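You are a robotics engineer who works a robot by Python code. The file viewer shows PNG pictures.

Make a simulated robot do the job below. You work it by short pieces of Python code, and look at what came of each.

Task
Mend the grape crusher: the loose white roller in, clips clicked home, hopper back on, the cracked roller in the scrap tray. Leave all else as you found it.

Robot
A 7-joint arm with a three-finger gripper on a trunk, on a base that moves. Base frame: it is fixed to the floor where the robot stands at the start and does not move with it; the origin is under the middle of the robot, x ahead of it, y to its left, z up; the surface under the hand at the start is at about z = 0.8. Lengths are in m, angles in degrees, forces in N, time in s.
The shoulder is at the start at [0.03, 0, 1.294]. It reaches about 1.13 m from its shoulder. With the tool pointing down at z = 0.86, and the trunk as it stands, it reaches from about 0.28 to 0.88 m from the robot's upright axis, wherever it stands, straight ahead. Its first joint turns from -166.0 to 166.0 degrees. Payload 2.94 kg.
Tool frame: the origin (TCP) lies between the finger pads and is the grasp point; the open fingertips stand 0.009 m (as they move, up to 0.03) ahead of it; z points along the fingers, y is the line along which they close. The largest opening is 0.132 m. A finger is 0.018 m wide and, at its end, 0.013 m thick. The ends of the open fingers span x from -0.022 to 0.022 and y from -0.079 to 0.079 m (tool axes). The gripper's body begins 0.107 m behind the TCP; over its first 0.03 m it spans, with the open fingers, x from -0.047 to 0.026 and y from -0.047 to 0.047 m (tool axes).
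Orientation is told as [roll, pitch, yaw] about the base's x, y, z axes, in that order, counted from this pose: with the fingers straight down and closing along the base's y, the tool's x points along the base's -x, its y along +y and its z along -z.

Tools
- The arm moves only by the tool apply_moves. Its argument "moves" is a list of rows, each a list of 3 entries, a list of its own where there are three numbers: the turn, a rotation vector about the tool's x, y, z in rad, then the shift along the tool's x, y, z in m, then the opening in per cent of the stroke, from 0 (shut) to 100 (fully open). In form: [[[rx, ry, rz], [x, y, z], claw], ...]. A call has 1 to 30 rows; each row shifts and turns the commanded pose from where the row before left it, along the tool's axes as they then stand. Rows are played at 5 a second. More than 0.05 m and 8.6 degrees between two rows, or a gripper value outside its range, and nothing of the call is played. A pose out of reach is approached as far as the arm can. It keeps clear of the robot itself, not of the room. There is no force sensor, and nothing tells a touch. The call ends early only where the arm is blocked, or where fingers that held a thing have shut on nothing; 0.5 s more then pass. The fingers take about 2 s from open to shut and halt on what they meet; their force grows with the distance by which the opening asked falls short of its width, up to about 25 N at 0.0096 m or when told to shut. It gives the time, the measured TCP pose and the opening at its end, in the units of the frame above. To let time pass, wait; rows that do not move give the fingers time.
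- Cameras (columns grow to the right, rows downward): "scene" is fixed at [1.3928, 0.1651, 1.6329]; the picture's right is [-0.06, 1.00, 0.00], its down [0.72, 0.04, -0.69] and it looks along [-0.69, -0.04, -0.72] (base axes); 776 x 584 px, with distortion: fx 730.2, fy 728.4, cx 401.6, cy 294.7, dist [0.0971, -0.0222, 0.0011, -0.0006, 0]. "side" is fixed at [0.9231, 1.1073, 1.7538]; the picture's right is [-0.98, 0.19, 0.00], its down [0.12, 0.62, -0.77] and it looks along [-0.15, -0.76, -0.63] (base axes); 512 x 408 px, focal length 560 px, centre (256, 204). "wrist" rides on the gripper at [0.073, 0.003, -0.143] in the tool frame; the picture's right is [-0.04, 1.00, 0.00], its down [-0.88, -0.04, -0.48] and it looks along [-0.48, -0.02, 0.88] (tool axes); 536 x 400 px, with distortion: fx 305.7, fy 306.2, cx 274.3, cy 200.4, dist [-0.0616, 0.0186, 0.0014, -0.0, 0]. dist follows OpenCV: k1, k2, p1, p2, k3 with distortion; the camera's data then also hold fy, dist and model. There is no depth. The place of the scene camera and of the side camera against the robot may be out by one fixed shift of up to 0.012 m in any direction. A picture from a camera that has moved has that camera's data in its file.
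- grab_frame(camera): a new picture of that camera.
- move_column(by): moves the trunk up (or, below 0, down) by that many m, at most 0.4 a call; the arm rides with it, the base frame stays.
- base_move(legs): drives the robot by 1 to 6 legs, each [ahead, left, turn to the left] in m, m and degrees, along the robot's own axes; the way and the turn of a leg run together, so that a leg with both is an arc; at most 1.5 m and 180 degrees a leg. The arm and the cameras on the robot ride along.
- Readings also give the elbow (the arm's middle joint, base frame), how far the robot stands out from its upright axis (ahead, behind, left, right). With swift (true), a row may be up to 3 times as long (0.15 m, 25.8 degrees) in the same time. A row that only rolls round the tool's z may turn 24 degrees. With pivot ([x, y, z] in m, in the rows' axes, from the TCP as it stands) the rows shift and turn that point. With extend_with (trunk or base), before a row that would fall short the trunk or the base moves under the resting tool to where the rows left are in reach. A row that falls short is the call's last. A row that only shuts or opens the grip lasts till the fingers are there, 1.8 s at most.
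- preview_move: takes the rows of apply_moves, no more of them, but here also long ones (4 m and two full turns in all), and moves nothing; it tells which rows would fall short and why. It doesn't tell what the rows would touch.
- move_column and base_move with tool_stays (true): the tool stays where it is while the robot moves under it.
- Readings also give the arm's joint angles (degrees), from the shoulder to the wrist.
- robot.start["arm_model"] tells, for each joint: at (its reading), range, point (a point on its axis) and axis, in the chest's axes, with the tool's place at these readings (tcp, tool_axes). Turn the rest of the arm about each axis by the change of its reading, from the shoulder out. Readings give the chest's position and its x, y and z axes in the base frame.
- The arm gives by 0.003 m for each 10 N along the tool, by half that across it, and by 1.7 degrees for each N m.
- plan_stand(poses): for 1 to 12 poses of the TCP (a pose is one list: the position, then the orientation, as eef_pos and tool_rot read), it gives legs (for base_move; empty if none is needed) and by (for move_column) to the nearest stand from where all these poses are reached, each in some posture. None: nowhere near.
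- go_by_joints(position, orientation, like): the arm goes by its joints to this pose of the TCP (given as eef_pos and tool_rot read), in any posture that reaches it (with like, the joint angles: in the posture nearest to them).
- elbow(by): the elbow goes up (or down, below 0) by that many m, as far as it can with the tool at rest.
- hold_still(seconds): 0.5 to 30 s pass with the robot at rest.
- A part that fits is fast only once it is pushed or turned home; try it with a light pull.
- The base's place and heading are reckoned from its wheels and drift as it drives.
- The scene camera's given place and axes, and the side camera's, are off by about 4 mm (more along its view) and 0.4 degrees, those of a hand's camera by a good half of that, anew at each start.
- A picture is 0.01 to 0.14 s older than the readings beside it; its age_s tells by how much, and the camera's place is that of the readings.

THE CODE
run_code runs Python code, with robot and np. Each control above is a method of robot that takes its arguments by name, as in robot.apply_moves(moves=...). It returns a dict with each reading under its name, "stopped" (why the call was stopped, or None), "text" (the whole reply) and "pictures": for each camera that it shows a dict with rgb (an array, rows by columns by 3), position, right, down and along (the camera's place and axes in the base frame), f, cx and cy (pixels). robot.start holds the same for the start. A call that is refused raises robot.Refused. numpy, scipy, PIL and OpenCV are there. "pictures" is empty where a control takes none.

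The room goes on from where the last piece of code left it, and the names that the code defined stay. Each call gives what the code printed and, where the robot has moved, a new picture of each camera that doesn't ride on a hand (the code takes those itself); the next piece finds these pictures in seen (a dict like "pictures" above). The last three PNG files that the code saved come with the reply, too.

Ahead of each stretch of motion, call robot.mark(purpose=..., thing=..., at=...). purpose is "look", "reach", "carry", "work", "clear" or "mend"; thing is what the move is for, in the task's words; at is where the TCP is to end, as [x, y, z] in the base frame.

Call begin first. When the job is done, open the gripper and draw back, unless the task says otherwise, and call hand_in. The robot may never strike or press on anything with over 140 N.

Request:
begin()

```text
The code runs in /workdir/runs/start0.
time: 0.0
eef_pos: [0.3865, -0.3657, 1.0611]
tool_rot: [0.1, 0.1, 0.0]
opening: 0.132
joint angles: [46.0, 11.3, 33.6, 99.4, 0.1, 35.6, -46.0]
elbow: [0.1893, -0.1664, 1.6424]
trunk travel left (down, up): [-0.358, 0.182]
robot x, y, heading: [0.0048, -0.0073, -0.1]
stands out: [0.452, 0.27, 0.278, 0.454]
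chest position: [0.0047, -0.0033, 1.294]
chest axes: [[1.0, 0.0, -0.0032], [0.0, 1.0, 0.0018], [0.0032, -0.0018, 1.0]]
at 0 s; pictures: scene, side
```

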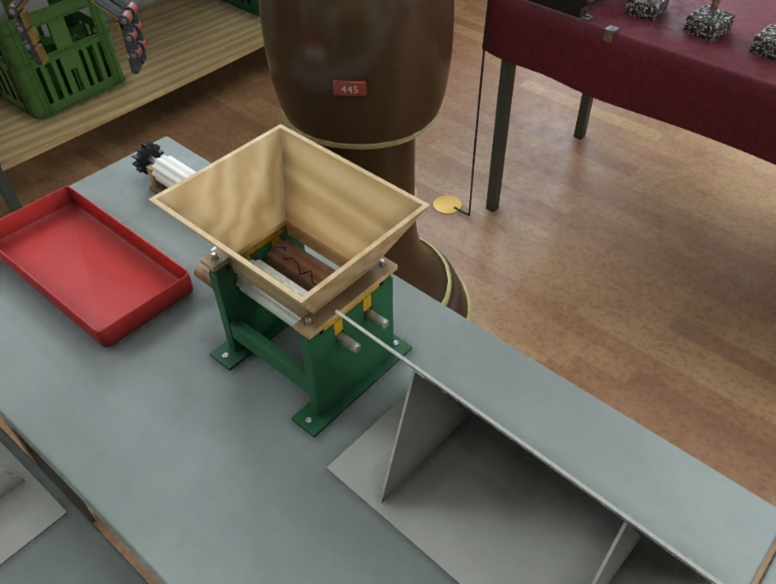

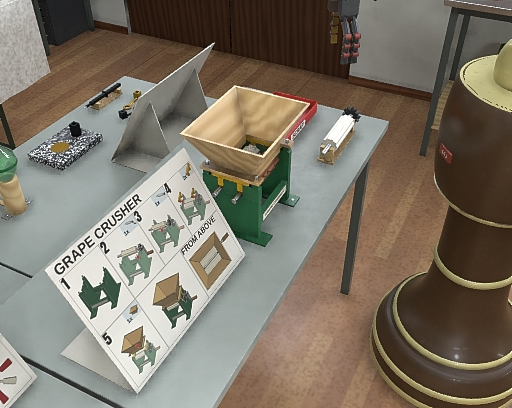

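```python
from PIL import Image
import cv2, json
S=robot.start
for k,v in S.items():
    if k!='pictures': print(k,v)
P={}
for c in ['scene','side','wrist']:
    r=robot.grab_frame(camera=c)
    P[c]=r['pictures'][c]
    print(c,{k:v for k,v in P[c].items() if k!='rgb'})
def crop(p,box,s,name):
    im=Image.fromarray(p['rgb'] if isinstance(p,dict) else p).crop(box)
    im=im.resize((int(im.width*s),int(im.height*s)),Image.BICUBIC); im.save(name)
crop(P['side'],(30,130,270,400),4.5,'a.png')
crop(P['scene'],(110,110,450,450),3.5,'b.png')
crop(P['wrist'],(0,0,536,400),2,'c.png')
```

```text
stopped None
text time: 0.0
eef_pos: [0.3865, -0.3657, 1.0611]
tool_rot: [0.1, 0.1, 0.0]
opening: 0.132
joint angles: [46.0, 11.3, 33.6, 99.4, 0.1, 35.6, -46.0]
elbow: [0.1893, -0.1664, 1.6424]
trunk travel left (down, up): [-0.358, 0.182]
robot x, y, heading: [0.0048, -0.0073, -0.1]
stands out: [0.452, 0.27, 0.278, 0.454]
chest position: [0.0047, -0.0033, 1.294]
chest axes: [[1.0, 0.0, -0.0032], [0.0, 1.0, 0.0018], [0.0032, -0.0018, 1.0]]
time 0.0
eef_pos [0.3865, -0.3657, 1.0611]
tool_rot [0.1, 0.1, 0.0]
opening 0.132
joint angles [46.0, 11.3, 33.6, 99.4, 0.1, 35.6, -46.0]
elbow [0.1893, -0.1664, 1.6424]
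trunk travel left (down, up) [-0.358, 0.182]
robot x, y, heading [0.0048, -0.0073, -0.1]
stands out [0.452, 0.27, 0.278, 0.454]
chest position [0.0047, -0.0033, 1.294]
chest axes [[1.0, 0.0, -0.0032], [0.0, 1.0, 0.0018], [0.0032, -0.0018, 1.0]]
arm_model {'at': [45.98, 11.32, 33.55, 99.44, 0.09, 35.56, -46.05], 'range': [[-164.0, 164.0], [-84.0, 118.0], [-26.0, 95.0], [2.0, 147.0], [-164.0, 164.0], [-115.0, 115.0], [-172.0, 172.0]], 'point': [[0.0264, 0.002, -0.1768], [0.0258, 0.0023, 0.0012], [0.0556, -0.0288, 0.2206], [0.1853, -0.1632, 0.3504], [0.2626, -0.2431, 0.2677], [0.3772, -0.3612, 0.0403], [0.3775, -0.3614, -0.0297]], 'axis': [[0.0032, -0.0018, -1.0], [0.7191, 0.6949, 0.001], [0.7191, 0.6949, 0.001], [0.7191, 0.6949, 0.001], [0.408, -0.421, -0.8101], [0.7199, 0.6941, 0.0019], [0.0054, -0.0028, -1.0]], 'slides': [False, False, False, False, False, False, False], 'tcp': [0.3786, -0.362, -0.2277], 'tool_axes': [[-1.0, 0.0, -0.0054], [0.0, 1.0, -0.0028], [0.0054, -0.0028, -1.0]]}
scene {'position': array([1.3928, 0.1651, 1.6329]), 'right': array([-0.0575,  0.9983,  0.    ]), 'down': array([ 0.7226,  0.0416, -0.69  ]), 'along': array([-0.6888, -0.0397, -0.7238]), 'f': 730.2, 'cx': 401.6, 'cy': 294.7, 'fy': 728.4, 'dist': array([ 0.0971, -0.0222,  0.0011, -0.0006,  0.    ]), 'model': 'radial', 'age_s': 0.102}
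side {'position': array([0.9231, 1.1073, 1.7538]), 'right': array([-0.9819,  0.1892,  0.    ]), 'down': array([ 0.1201,  0.6232, -0.7728]), 'along': array([-0.1462, -0.7588, -0.6347]), 'f': 560.5, 'cx': 256.0, 'cy': 204.0, 'age_s': 0.096}
wrist {'position': array([ 0.3127, -0.3616,  1.2045]), 'right': array([0.0422, 0.9991, 0.0014]), 'down': array([ 0.8791, -0.0378,  0.4752]), 'along': array([ 0.4748, -0.0188, -0.8799]), 'f': 305.7, 'cx': 274.3, 'cy': 200.4, 'fy': 306.2, 'dist': array([-0.0616,  0.0186,  0.0014, -0.    ,  0.    ]), 'model': 'radial', 'age_s': 0.089}
at 0 s; pictures: a.png, b.png, c.png
```

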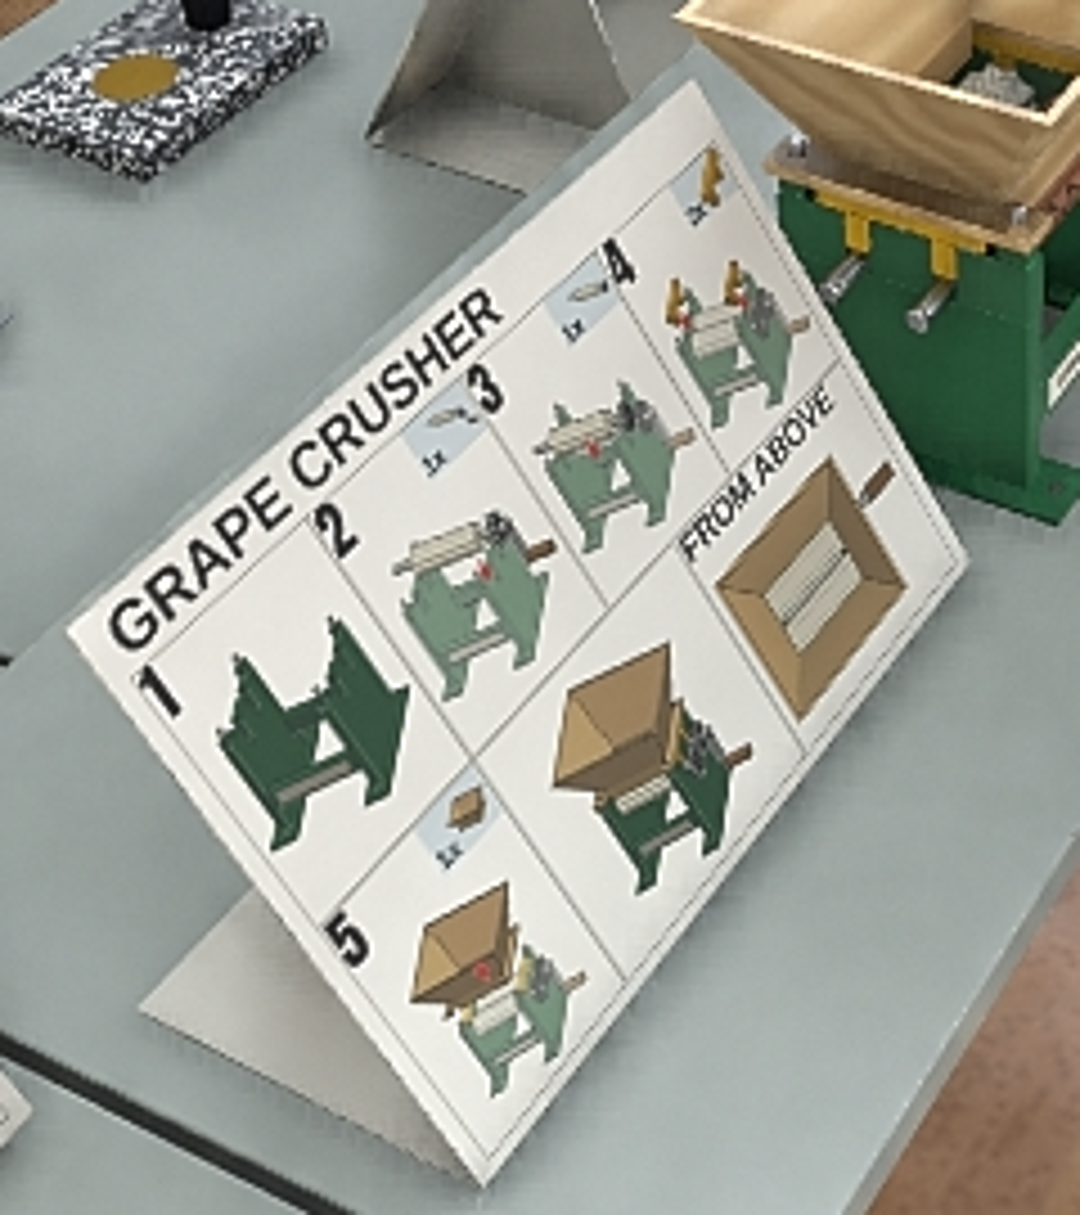

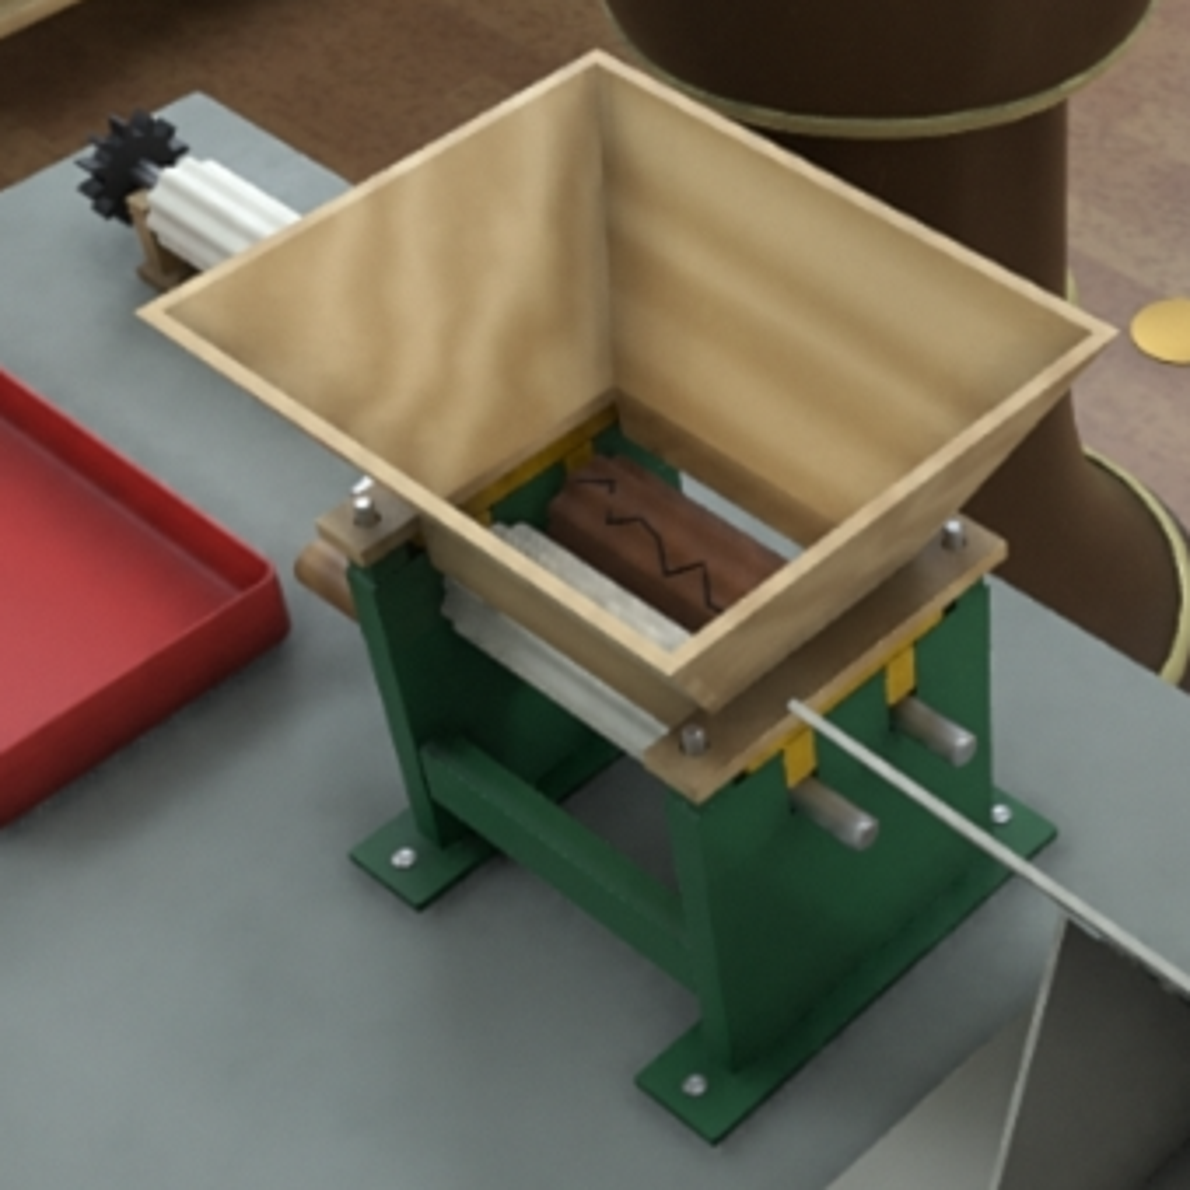

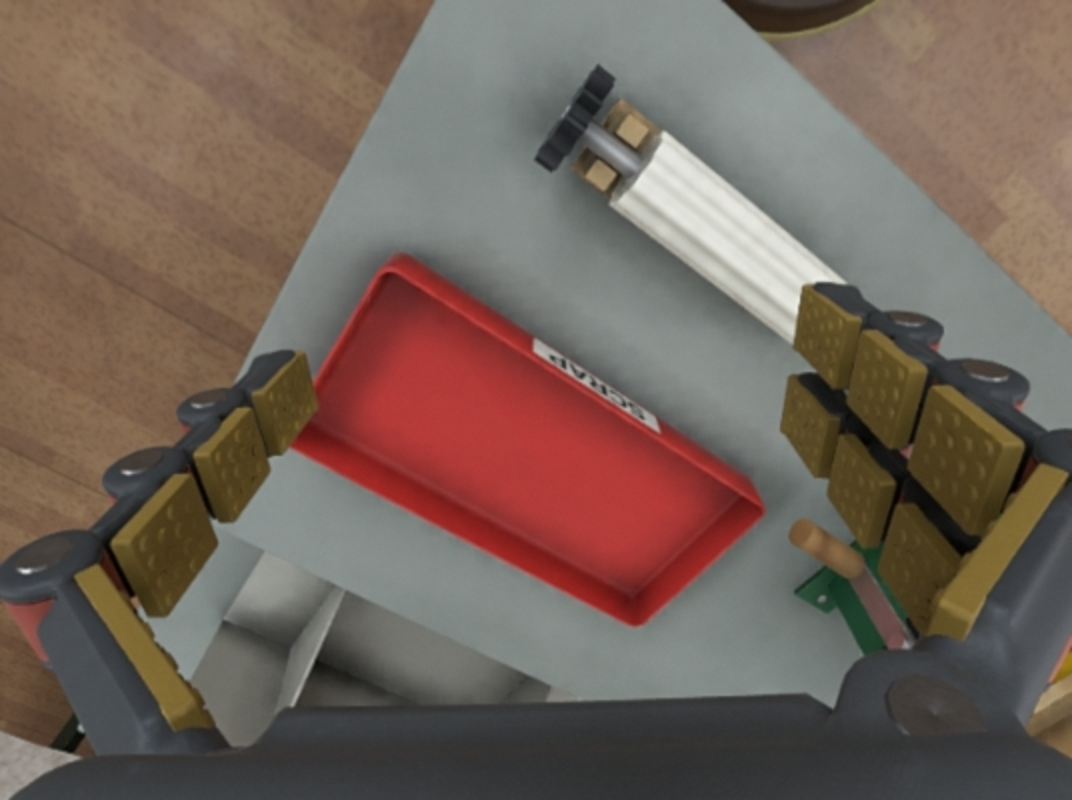

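```python
def avg(cam,n=6):
    ps=[robot.grab_frame(camera=cam)['pictures'][cam] for _ in range(n)]
    p=dict(ps[0]); p['rgb']=np.mean([q['rgb'].astype(float) for q in ps],0).round().astype(np.uint8)
    print(cam,'diff',np.abs(ps[0]['rgb'].astype(int)-ps[-1]['rgb']).mean())
    return p
for c in P: P[c]=avg(c,4)
P0=dict(P)
src=np.float32([[30+67/4.5,130+628/4.5],[30+695/4.5,130+80/4.5],[30+970/4.5,130+562/4.5],[30+483/4.5,130+1187/4.5]])-0.5
dst=np.float32([[0,0],[1400,0],[1400,1000],[0,1000]])
H=cv2.getPerspectiveTransform(src,dst)
Image.fromarray(cv2.warpPerspective(P['side']['rgb'],H,(1400,1000),flags=cv2.INTER_CUBIC)).save('a.png')
crop(P['side'],(170,70,380,260),6,'b.png')
```

```text
scene diff 0.8024312420562068
side diff 0.8940876480800654
wrist diff 2.7006312189054724
at 0 s; pictures: a.png, b.png
```

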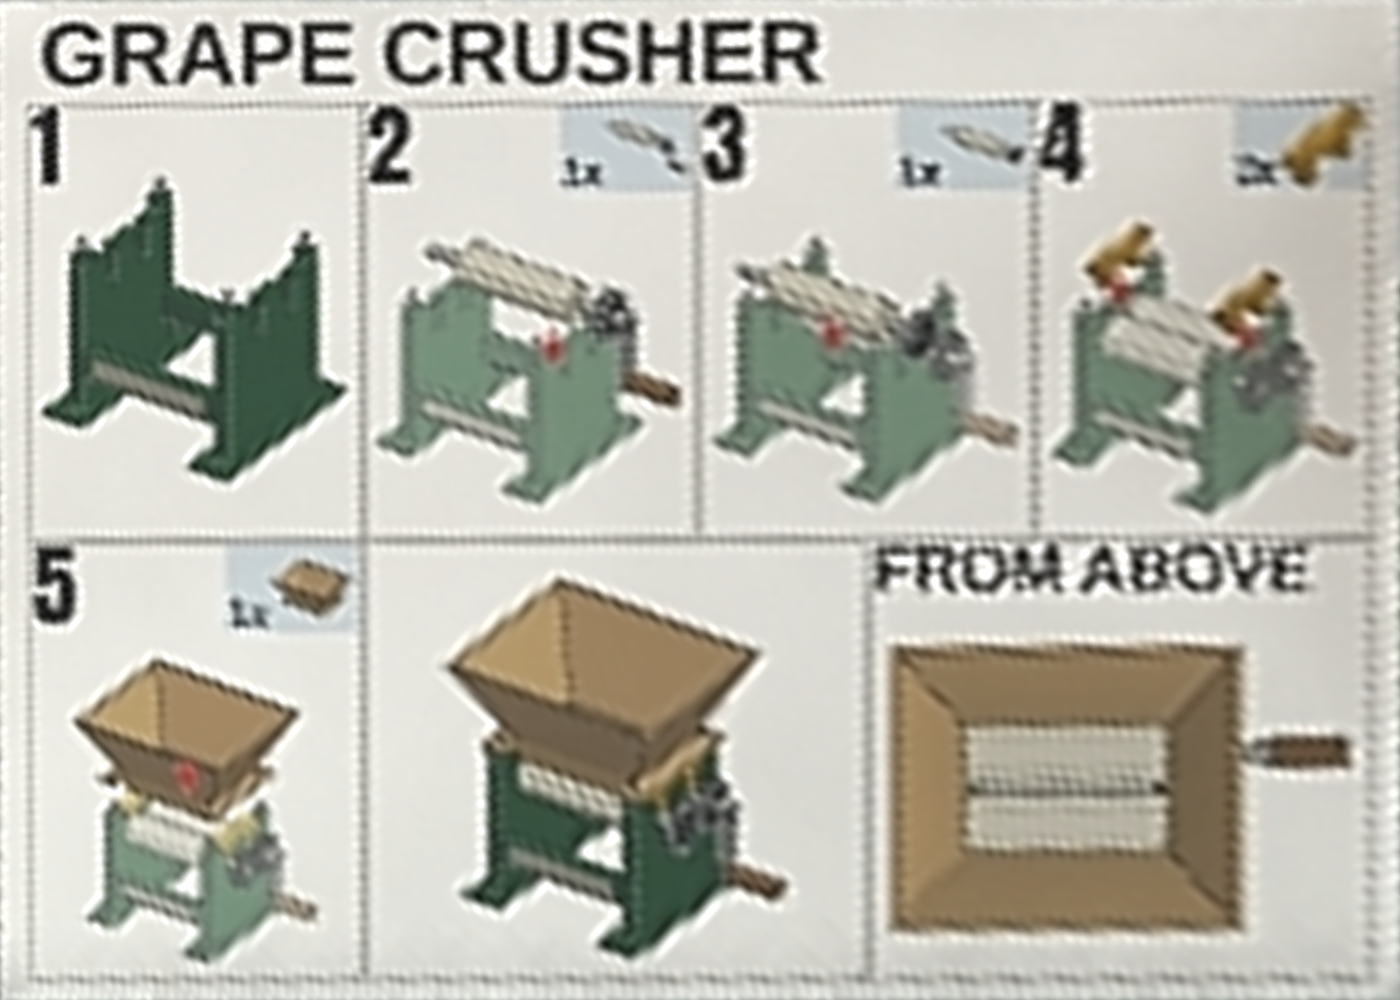

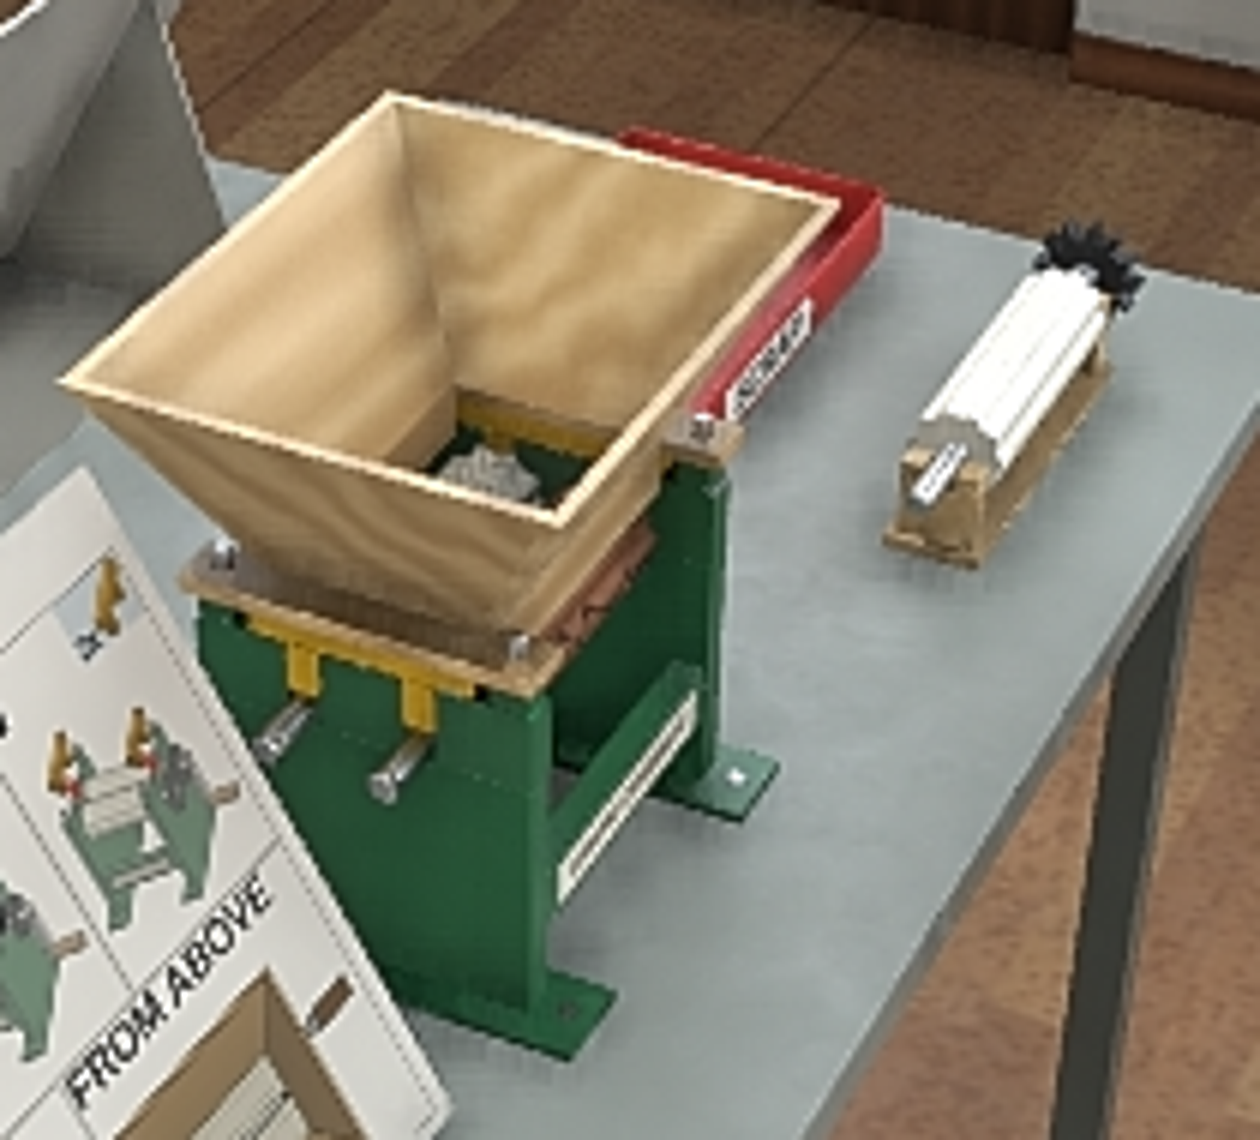

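```python
from scipy.spatial.transform import Rotation as Rot
from scipy.optimize import least_squares
np.set_printoptions(precision=4,suppress=True)
def KD(p):
    return np.array([[p['f'],0,p['cx']],[0,p.get('fy',p['f']),p['cy']],[0,0,1.]]), np.array(p.get('dist',np.zeros(5)),float)
def RC(p):
    M=np.array([p['right'],p['down'],p['along']],float).T
    u,_,vt=np.linalg.svd(M); return u@vt
def ray(p,uv):
    K,D=KD(p)
    x=cv2.undistortPoints(np.array([[uv]],float),K,D)[0,0]
    d=RC(p)@np.array([x[0],x[1],1]); return np.array(p['position'],float),d/np.linalg.norm(d)
def proj(p,X):
    K,D=KD(p); X=np.atleast_2d(np.array(X,float))
    Xc=(X-p['position'])@RC(p)
    return cv2.projectPoints(Xc,np.zeros(3),np.zeros(3),K,D)[0][:,0]
def onz(p,uv,z):
    o,d=ray(p,uv); return o+d*(z-o[2])/d[2]
def tri(*obs):
    A=np.zeros((3,3));b=np.zeros(3);rs=[]
    for p,uv in obs:
        o,d=ray(p,uv); M=np.eye(3)-np.outer(d,d); A+=M;b+=M@o; rs.append((o,M))
    X=np.linalg.solve(A,b); return X,np.array([np.linalg.norm(M@(X-o)) for o,M in rs])
sc=lambda u,v:(110+u/3.5,110+v/3.5)
sd=lambda u,v:(170+u/6,70+v/6)
pts={'hopA':(sc(598,50),sd(840,203)),'hopB':(sc(1119,331),sd(560,528)),'hopC':(sc(674,676),sd(57,381)),'hopD':(sc(136,314),sd(388,91)),
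'pinB':(sc(953,525),sd(519,641)),'pinC':(sc(694,732),sd(222,546)),
'flB':(sc(1006,541),sd(531,686)),'flC':(sc(697,787),sd(177,582)),
'shaft1':(sc(962,748),sd(383,789)),'shaft2':(sc(864,833),sd(266,752)),
'screwB':(sc(1001,813),sd(568,1010)),'footB':(sc(1057,830),sd(571,1055))}
for k,(a,b) in pts.items(): print(k,*tri((P['scene'],a),(P['side'],b)))
wr=lambda u,v:(u/2,v/2)
print('gear',tri((P['scene'],sc(130,167)),(P['side'],sd(1088,272)),(P['wrist'],wr(575,118))))
print('traycorner',tri((P['scene'],(69,186)),(P['side'],sd(882,190)),(P['wrist'],wr(396,262))))
print('screwD',tri((P['scene'],sc(403,857)),(P['wrist'],wr(823,599))))
for uv in [(167,137),(776,520),(0,413),(160,584),(328,467),(385,502),(460,584),(105,345),(192,290)]: print(uv,onz(P['scene'],uv,0.8))
print('boardtop',tri((P['scene'],sc(791,704)),(P['side'],sd(84,467))))
```

```text
hopA [ 0.5691 -0.042   1.0845] [0.0005 0.0005]
hopB [0.7244 0.16   1.0847] [0.0011 0.0011]
hopC [0.8893 0.0346 1.0855] [0.0002 0.0002]
hopD [ 0.7325 -0.1695  1.0838] [0.0007 0.0007]
pinB [0.7277 0.1028 0.9946] [0.0013 0.0013]
pinC [0.8317 0.0236 0.9959] [0.0004 0.0004]
flB [0.7269 0.1218 0.9871] [0.0011 0.0011]
flC [0.8493 0.027  0.9855] [0.0017 0.0017]
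shaft1 [0.7824 0.109  0.9354] [0.001 0.001]
shaft2 [0.8237 0.0774 0.9351] [0.0009 0.0009]
screwB [0.7104 0.1178 0.814 ] [0.0005 0.0005]
footB [0.7144 0.1411 0.8103] [0.0002 0.0002]
gear (array([ 0.3352, -0.3487,  0.8489]), array([0.0004, 0.0017, 0.0019]))
traycorner (array([ 0.4134, -0.4602,  0.8415]), array([0.0014, 0.0047, 0.0046]))
screwD (array([ 0.7421, -0.1275,  0.8076]), array([0.001, 0.001]))
(167, 137) [ 0.2004 -0.3623  0.8   ]
(776, 520) [0.9446 0.5855 0.8   ]
(0, 413) [ 0.8482 -0.4017  0.8   ]
(160, 584) [ 1.0648 -0.1255  0.8   ]
(328, 467) [0.9101 0.043  0.8   ]
(385, 502) [0.9542 0.1194 0.8   ]
(460, 584) [1.0483 0.2114 0.8   ]
(105, 345) [ 0.726  -0.3061  0.8   ]
(192, 290) [ 0.6087 -0.2103  0.8   ]
boardtop (array([0.8835, 0.0672, 1.0685]), array([0.0001, 0.0001]))
at 0 s; pictures: none, as the robot has not moved
```

```python
O=np.array([0.7288,-0.0042,0]); th=np.radians(-37.6)
A=np.array([np.cos(th),np.sin(th),0]); B=np.array([-np.sin(th),np.cos(th),0]); Z=np.array([0,0,1.])
W=lambda a,b,z:O+a*A+b*B+z*Z
L=lambda X:np.array([(np.array(X)-O)@A,(np.array(X)-O)@B,X[2]])
for k,(a,b) in pts.items(): print(k,L(tri((P['scene'],a),(P['side'],b))[0]))
def ortho(p,z,ar,br,res,grid=0.05):
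    aa=np.arange(ar[1],ar[0],-res)-res/2; bb=np.arange(br[1],br[0],-res)-res/2
    BB,AA=np.meshgrid(bb,aa)
    X=O+AA[...,None]*A+BB[...,None]*B+z*Z
    uv=proj(p,X.reshape(-1,3)).reshape(*AA.shape,2).astype(np.float32)-0.5
    im=cv2.remap(p['rgb'],uv[...,0],uv[...,1],cv2.INTER_CUBIC)
    if grid:
        ov=im.copy()
        for a in np.arange(np.ceil(ar[0]/grid),ar[1]/grid)*grid:
            r=int(round((ar[1]-a)/res)); cv2.line(ov,(0,r),(im.shape[1],r),(0,255,255),1); cv2.putText(im,'%.3f'%a,(2,r-2),0,0.4,(255,0,255),1);cv2.putText(ov,'%.3f'%a,(2,r-2),0,0.4,(255,0,255),1)
        for b in np.arange(np.ceil(br[0]/grid),br[1]/grid)*grid:
            c=int(round((br[1]-b)/res)); cv2.line(ov,(c,0),(c,im.shape[0]),(0,255,255),1); cv2.putText(im,'%.2f'%b,(c+2,12),0,0.4,(255,0,255),1);cv2.putText(ov,'%.2f'%b,(c+2,12),0,0.4,(255,0,255),1)
        im=cv2.addWeighted(im,0.7,ov,0.3,0)
    return im
Image.fromarray(ortho(P['scene'],0.803,(-0.3,0.5),(-0.65,0.65),0.001)).save('a.png')
Image.fromarray(ortho(P['side'],0.803,(-0.3,0.6),(-0.65,0.65),0.001)).save('b.png')
i1=Image.fromarray(P['scene']['rgb']).crop((0,0,170,90)).resize((1020,540),Image.BICUBIC)
i2=Image.fromarray(P['side']['rgb']).crop((315,0,375,72)).resize((450,540),Image.BICUBIC)
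Image.fromarray(np.hstack([i1,i2])).save('c.png')
```

```text
hopA [-0.1035 -0.1274  1.0845]
hopB [-0.1037  0.1274  1.0847]
hopC [0.1035 0.1287 1.0855]
hopD [ 0.1038 -0.1287  1.0838]
pinB [-0.0662  0.0841  0.9946]
pinC [0.0646 0.0849 0.9959]
flB [-0.0784  0.0987  0.9871]
flC [0.0764 0.0983 0.9855]
shaft1 [-0.0266  0.1224  0.9354]
shaft2 [0.0254 0.1226 0.9351]
screwB [-0.089   0.0855  0.814 ]
footB [-0.1001  0.1063  0.8103]
at 0 s; pictures: a.png, b.png, c.png
```

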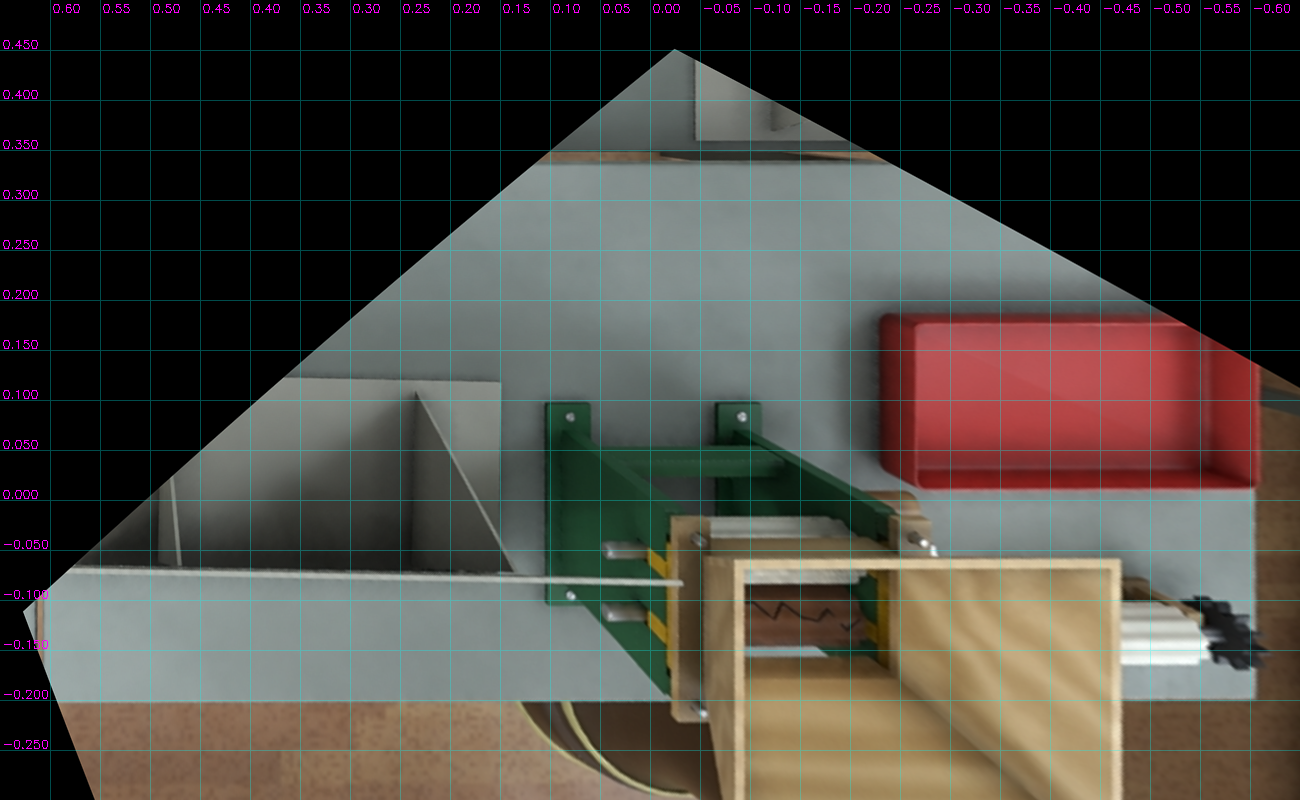

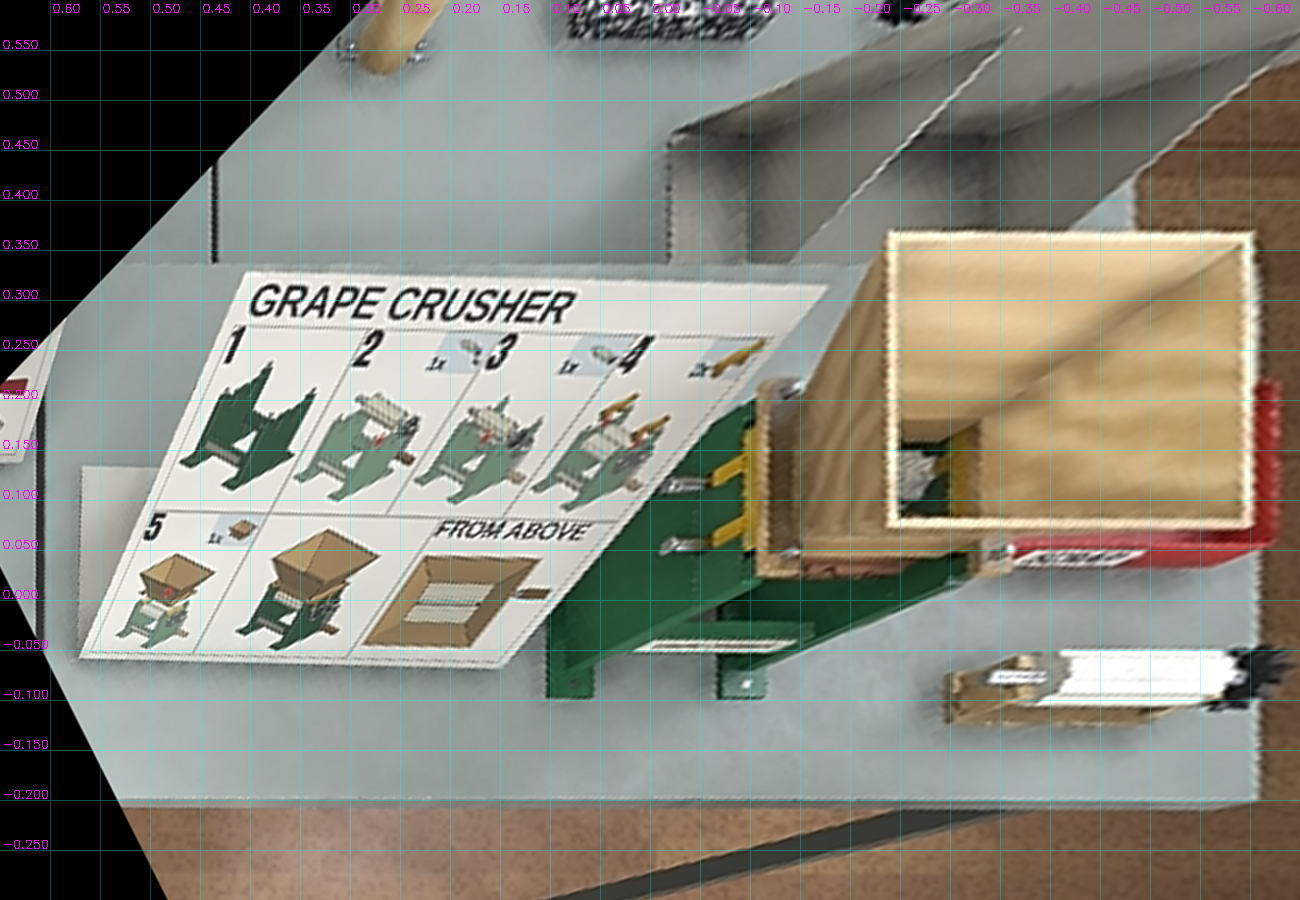

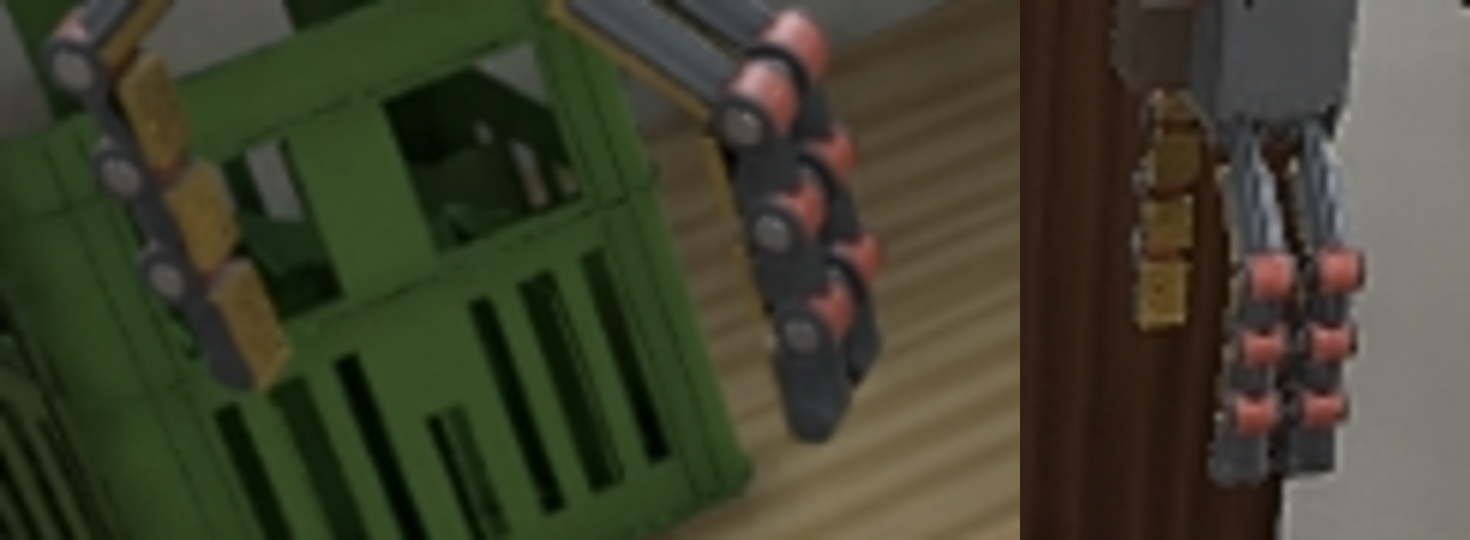

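```python
def fit(obs,x0):
    def f(x): return np.concatenate([proj(p,W(sa*x[0],sb*x[1],x[2]))[0]-np.array(uv) for p,uv,sa,sb in obs])
    r=least_squares(f,x0); return r.x,r.fun
print('inner neck top',fit([(P['scene'],sc(616,389),-1,-1),(P['side'],sd(456,385),1,-1)],[.05,.07,1]))
print('inner rim',fit([(P['scene'],sc(598,65),-1,-1),(P['scene'],sc(1093,331),-1,1),(P['scene'],sc(672,654),1,1),(P['scene'],sc(163,314),1,-1),(P['side'],sd(396,103),1,-1),(P['side'],sd(820,211),-1,-1),(P['side'],sd(553,513),-1,1),(P['side'],sd(82,375),1,1)],[.1,.12,1.08]))
R0=np.diag([-1.,1,-1])
def Rtool(rpy): return Rot.from_euler('xyz',rpy,degrees=True).as_matrix()@R0
def rpy(R): return Rot.from_matrix(R@R0.T).as_euler('xyz',degrees=True)
Rt=Rtool(S['tool_rot']); pt=np.array(S['eef_pos'])
def ontool_y(p,uv,y,Rt,pt):
    o,d=ray(p,uv); o=Rt.T@(o-pt); d=Rt.T@d; return o+d*(y-o[1])/d[1]
for uv in [(303,352),(318,405),(250,398),(278,455),(243,408),(193,456),(185,475),(112,543)]: print('thumb',ontool_y(P['wrist'],wr(*uv),-0.066,Rt,pt))
for uv in [(803,285),(794,345),(787,376),(780,428),(1008,447),(980,533)]: print('fing',ontool_y(P['wrist'],wr(*uv),0.066,Rt,pt))
crop(P['scene'],(280,250,410,370),9,'a.png')
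crop(P['scene'],(185,210,315,310),9,'b.png')
```

```text
inner neck top (array([0.0403, 0.0662, 0.9925]), array([-0.0811,  0.1188, -0.2041, -0.1771]))
inner rim (array([0.0977, 0.1208, 1.0845]), array([ 0.341 , -0.1414,  0.1449,  1.1256, -0.5897,  0.0065,  0.4749,
       -0.6264, -0.8118, -0.1706,  0.1421, -0.8754,  0.2427, -0.1956,
       -0.0438,  0.4218]))
thumb [ 0.0094 -0.066   0.0094]
thumb [-0.0078 -0.066   0.0105]
thumb [ 0.0124 -0.066  -0.0229]
thumb [-0.006  -0.066  -0.0184]
thumb [ 0.012  -0.066  -0.0268]
thumb [ 0.0134 -0.066  -0.0479]
thumb [ 0.0118 -0.066  -0.0519]
thumb [ 0.0138 -0.066  -0.0728]
fing [0.0248 0.066  0.0034]
fing [0.0086 0.066  0.0033]
fing [-0.0012  0.066   0.0047]
fing [-0.0171  0.066   0.0039]
fing [ 0.0267  0.066  -0.0741]
fing [ 0.012   0.066  -0.0749]
at 0 s; pictures: a.png, b.png
```

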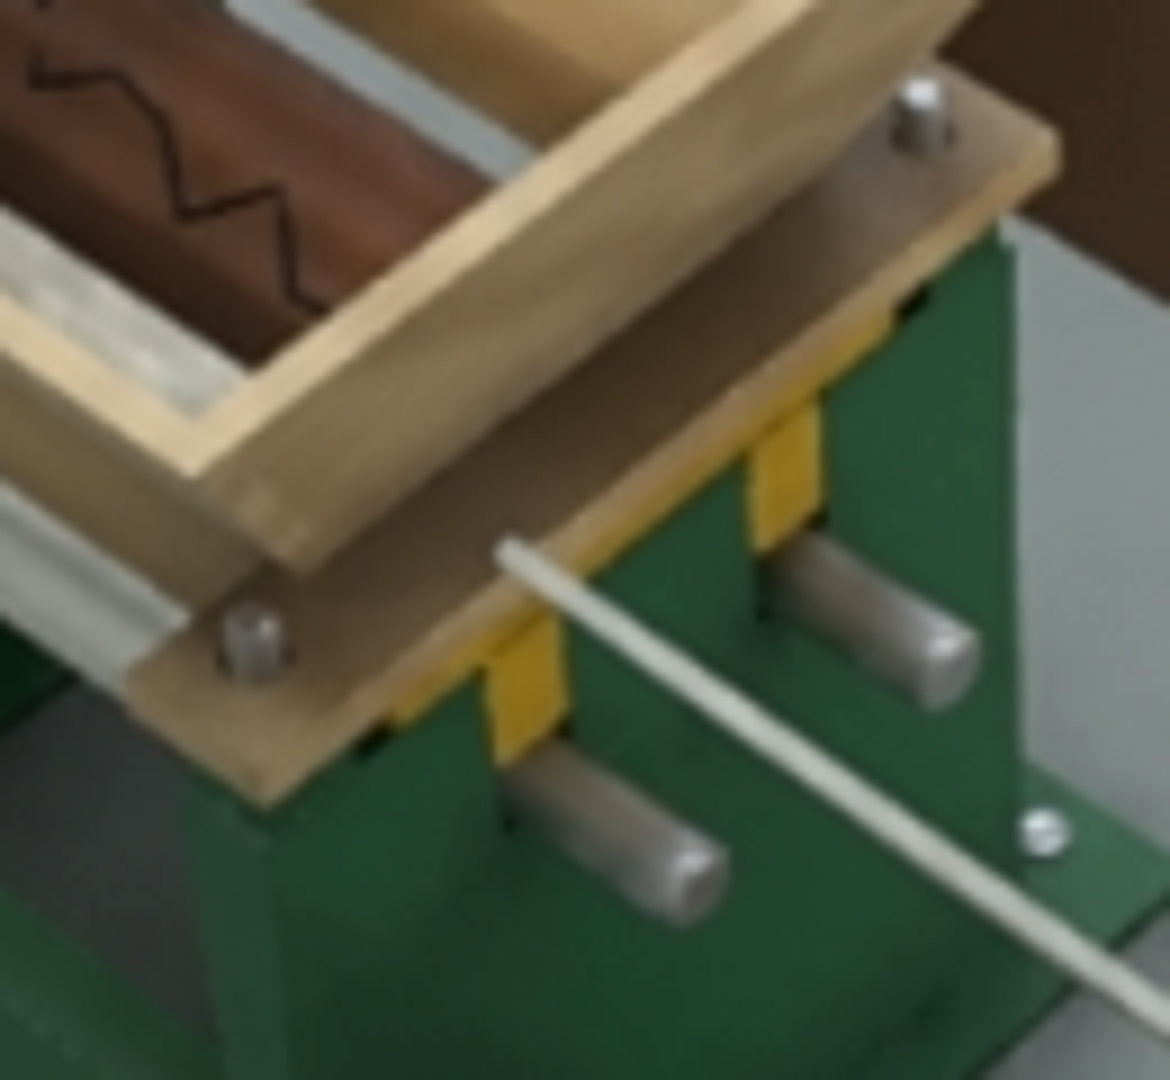

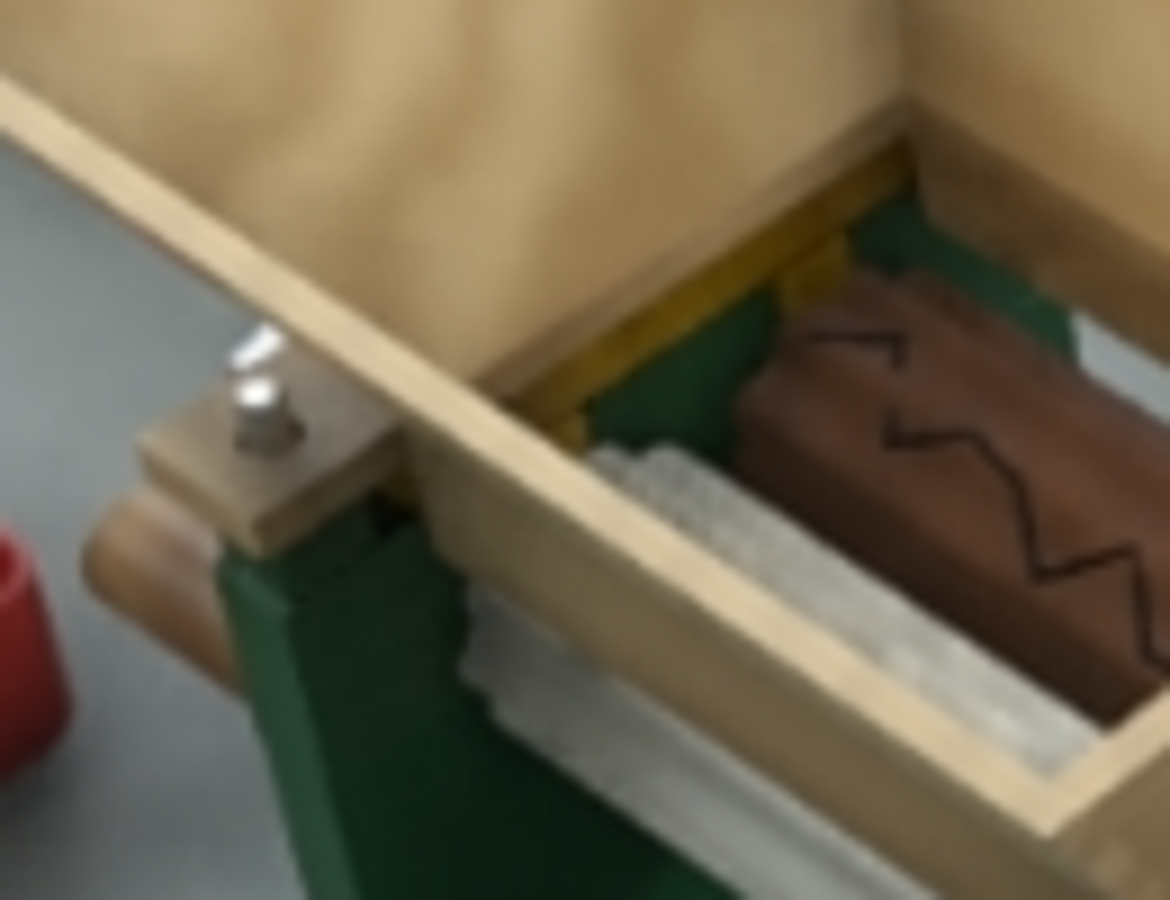

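```python
from scipy.spatial.transform import Slerp
def onplane(p,uv,axis,val):
    o,d=ray(p,uv); lo=L(o); ld=np.array([d@A,d@B,d[2]]); return lo+ld*(val-lo[axis])/ld[axis]
print('skirt',onplane(P['scene'],(185+930/9,210+222/9),0,-0.0403), onplane(P['scene'],(185+437/9,210+555/9),0,0.0465))
class St: pass
st=St(); st.p=np.array(S['eef_pos']); st.R=Rtool(S['tool_rot']); st.g=100.
def rows_from(poses,p=None,R=None):
    p=st.p if p is None else p; R=st.R if R is None else R; rows=[]
    for q,Q,g in poses:
        rows.append([[float(v) for v in Rot.from_matrix(R.T@Q).as_rotvec()],[float(v) for v in R.T@(q-p)],float(g)]); p,R=q,Q
    return rows
def plan(wps,v=0.04,w=7.0,blend=0.04,ramp=2.0):
    # wps: list of (p,R,g); rounded corners, eased ends
    ps=[st.p]+[np.array(x[0],float) for x in wps]; Rs=[st.R]+[x[1] for x in wps]; gs=[st.g]+[x[2] for x in wps]
    n=len(ps)-1; N=200; s=np.linspace(0,n,n*N+1)
    X=np.array([np.interp(s,range(n+1),[p[i] for p in ps]) for i in range(3)]).T
    for k in range(1,n):
        l0=np.linalg.norm(ps[k]-ps[k-1]); l1=np.linalg.norm(ps[k+1]-ps[k])
        if min(l0,l1)<1e-6: continue
        f0=min(blend/l0,.5); f1=min(blend/l1,.5)
        a=ps[k]+(ps[k-1]-ps[k])*f0; b=ps[k]+(ps[k+1]-ps[k])*f1
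        m=(s>=k-f0)&(s<=k+f1); t=np.interp(s[m],[k-f0,k,k+f1],[0,.5,1])[:,None]
        X[m]=(1-t)**2*a+2*t*(1-t)*ps[k]+t**2*b
    sl=Slerp(range(n+1),Rot.from_matrix(Rs)); RR=sl(s)
    c=np.maximum(np.linalg.norm(np.diff(X,axis=0),axis=1)/v,np.degrees((RR[:-1].inv()*RR[1:]).magnitude())/w)+1e-9
    C=np.r_[0,np.cumsum(c)]; nr=max(1,int(np.ceil(C[-1]+ramp-1e-3)))
    sp=np.minimum(1,np.minimum(np.arange(nr)+1,nr-np.arange(nr))/(ramp+1)); cc=np.cumsum(sp)/sp.sum()*C[-1]
    ss=np.clip(np.interp(cc,C,s),0,n); ss[-1]=n
    return [(np.array([np.interp(u,s,X[:,i]) for i in range(3)]),sl(u).as_matrix(),np.interp(u,range(n+1),gs)) for u in ss]
def report(r):
    st.last=r
    print('t',r['time'],'stopped',r['stopped'],'pos',r['eef_pos'],'L',L(r['eef_pos']),'rot',r['tool_rot'],'open',r['opening'])
    print('   err(mm,L)',((L(r['eef_pos'])-L(st.p))*1000).round(1),'roterr',np.degrees(Rot.from_matrix(st.R.T@Rtool(r['tool_rot'])).as_rotvec()).round(2),'q',r['joint angles'],'chest',r['chest position'])
def play(poses):
    for i in range(0,len(poses),30):
        ch=poses[i:i+30]
        r=robot.apply_moves(moves=rows_from(ch)); st.p,st.R,st.g=ch[-1]
        if r['stopped']: print(r['text']); break
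    report(r); return r
def go(wps,**k): return play(plan(wps,**k))
def grip(g): return play([(st.p,st.R,g)])
def prev(wps): print(robot.preview_move(moves=rows_from(wps))['text'])
G=lambda w:w/0.132*100
sl_=np.radians(30.7)
zt=np.sin(sl_)*B-np.cos(sl_)*Z; Rh=np.array([-A,np.cross(zt,-A),zt]).T
rim=W(0,-0.1245,1.0845); ph=rim+0.03*zt
print(rpy(Rh),ph)
prev([(rim-0.06*zt,Rh,35),(ph,Rh,35),(ph+0.05*Z,Rh,0),(ph+0.05*Z+0.225*A-0.05*B,Rh,0),(ph-0.175*Z+0.225*A-0.05*B,Rh,0)])
```

```text
skirt [-0.0403 -0.0654  0.969 ] [ 0.0465 -0.0796  0.9537]
[ 30.7   0.  -37.6] [ 0.6622 -0.0907  1.0587]
every row is in reach
at 0 s; pictures: scene, side
```

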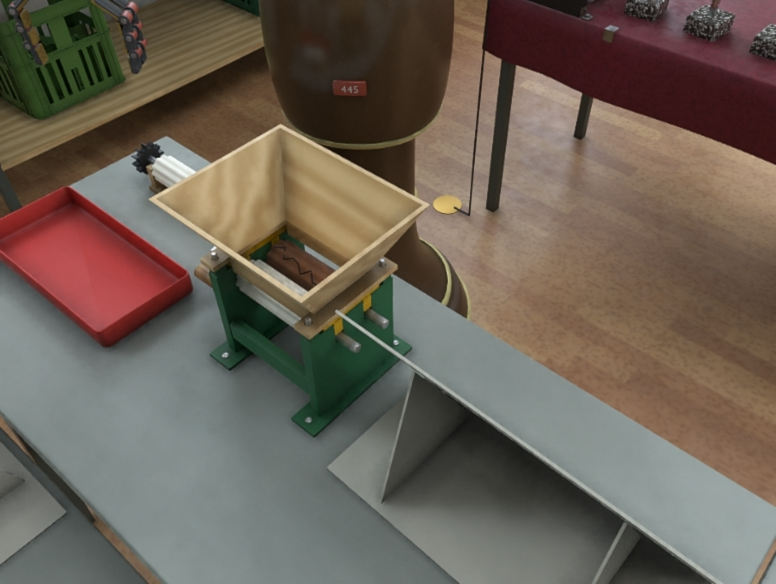

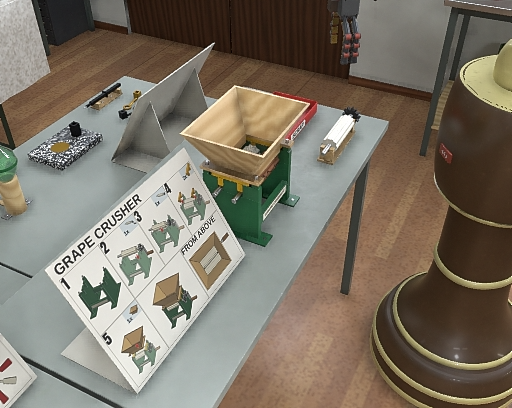

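```python
robot.mark(purpose='reach',thing='hopper',at=ph.tolist())
r=go([(rim-0.10*zt,Rh,40),(rim-0.06*zt,Rh,35)],v=0.045,w=7.5,blend=0.05)
WV={'start':dict(P0['wrist'],tp=np.array(S['eef_pos']),tR=Rtool(S['tool_rot']))}
def wshot(name,n=4):
    rs=[robot.grab_frame(camera='wrist') for _ in range(n)]
    p=dict(rs[-1]['pictures']['wrist']); p['rgb']=np.mean([q['pictures']['wrist']['rgb'].astype(float) for q in rs],0).round().astype(np.uint8)
    rr=rs[-1] if 'eef_pos' in rs[-1] else st.last
    p['tp']=np.array(rr['eef_pos']); p['tR']=Rtool(rr['tool_rot']); p['open']=rr['opening']; WV[name]=p; return p
def show(p,name,segs=(),box=None,s=2.5,dots=()):
    h,w=p['rgb'].shape[:2]; box=box or (0,0,w,h)
    im=np.array(Image.fromarray(p['rgb']).crop(box).resize((int((box[2]-box[0])*s),int((box[3]-box[1])*s)),Image.BICUBIC))
    for sg in segs:
        sg=np.array(sg); X=np.concatenate([np.linspace(sg[i],sg[i+1],8) for i in range(len(sg)-1)])
        uv=(proj(p,X)-box[:2])*s
        cv2.polylines(im,[np.round(uv*16).astype(np.int32)],False,(255,0,255),1,cv2.LINE_AA,4)
    for d in dots:
        uv=(proj(p,d)[0]-box[:2])*s; cv2.drawMarker(im,tuple(int(round(v)) for v in uv),(0,255,255),cv2.MARKER_CROSS,10,1)
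    if name: Image.fromarray(im).save(name)
    return im
rect=lambda a0,a1,b0,b1,z:[W(a0,b0,z),W(a1,b0,z),W(a1,b1,z),W(a0,b1,z),W(a0,b0,z)]
p=wshot('hop_pre'); show(p,'a.png',[rect(-.1036,.1036,-.128,.128,1.0845)]);
```

```text
t 3.5 stopped None pos [0.6325, -0.127, 1.1346] L [-0.0014 -0.1561  1.1346] rot [30.7, -0.3, -37.5] open 0.0465
   err(mm,L) [-1.4 -0.9 -1.5] roterr [-0.   -0.21 -0.24] q [24.6, 15.4, 29.6, 91.2, 44.5, 45.2, -19.8] chest [0.0047, -0.0016, 1.2934]
at 3 s; pictures: scene, side, a.png
```

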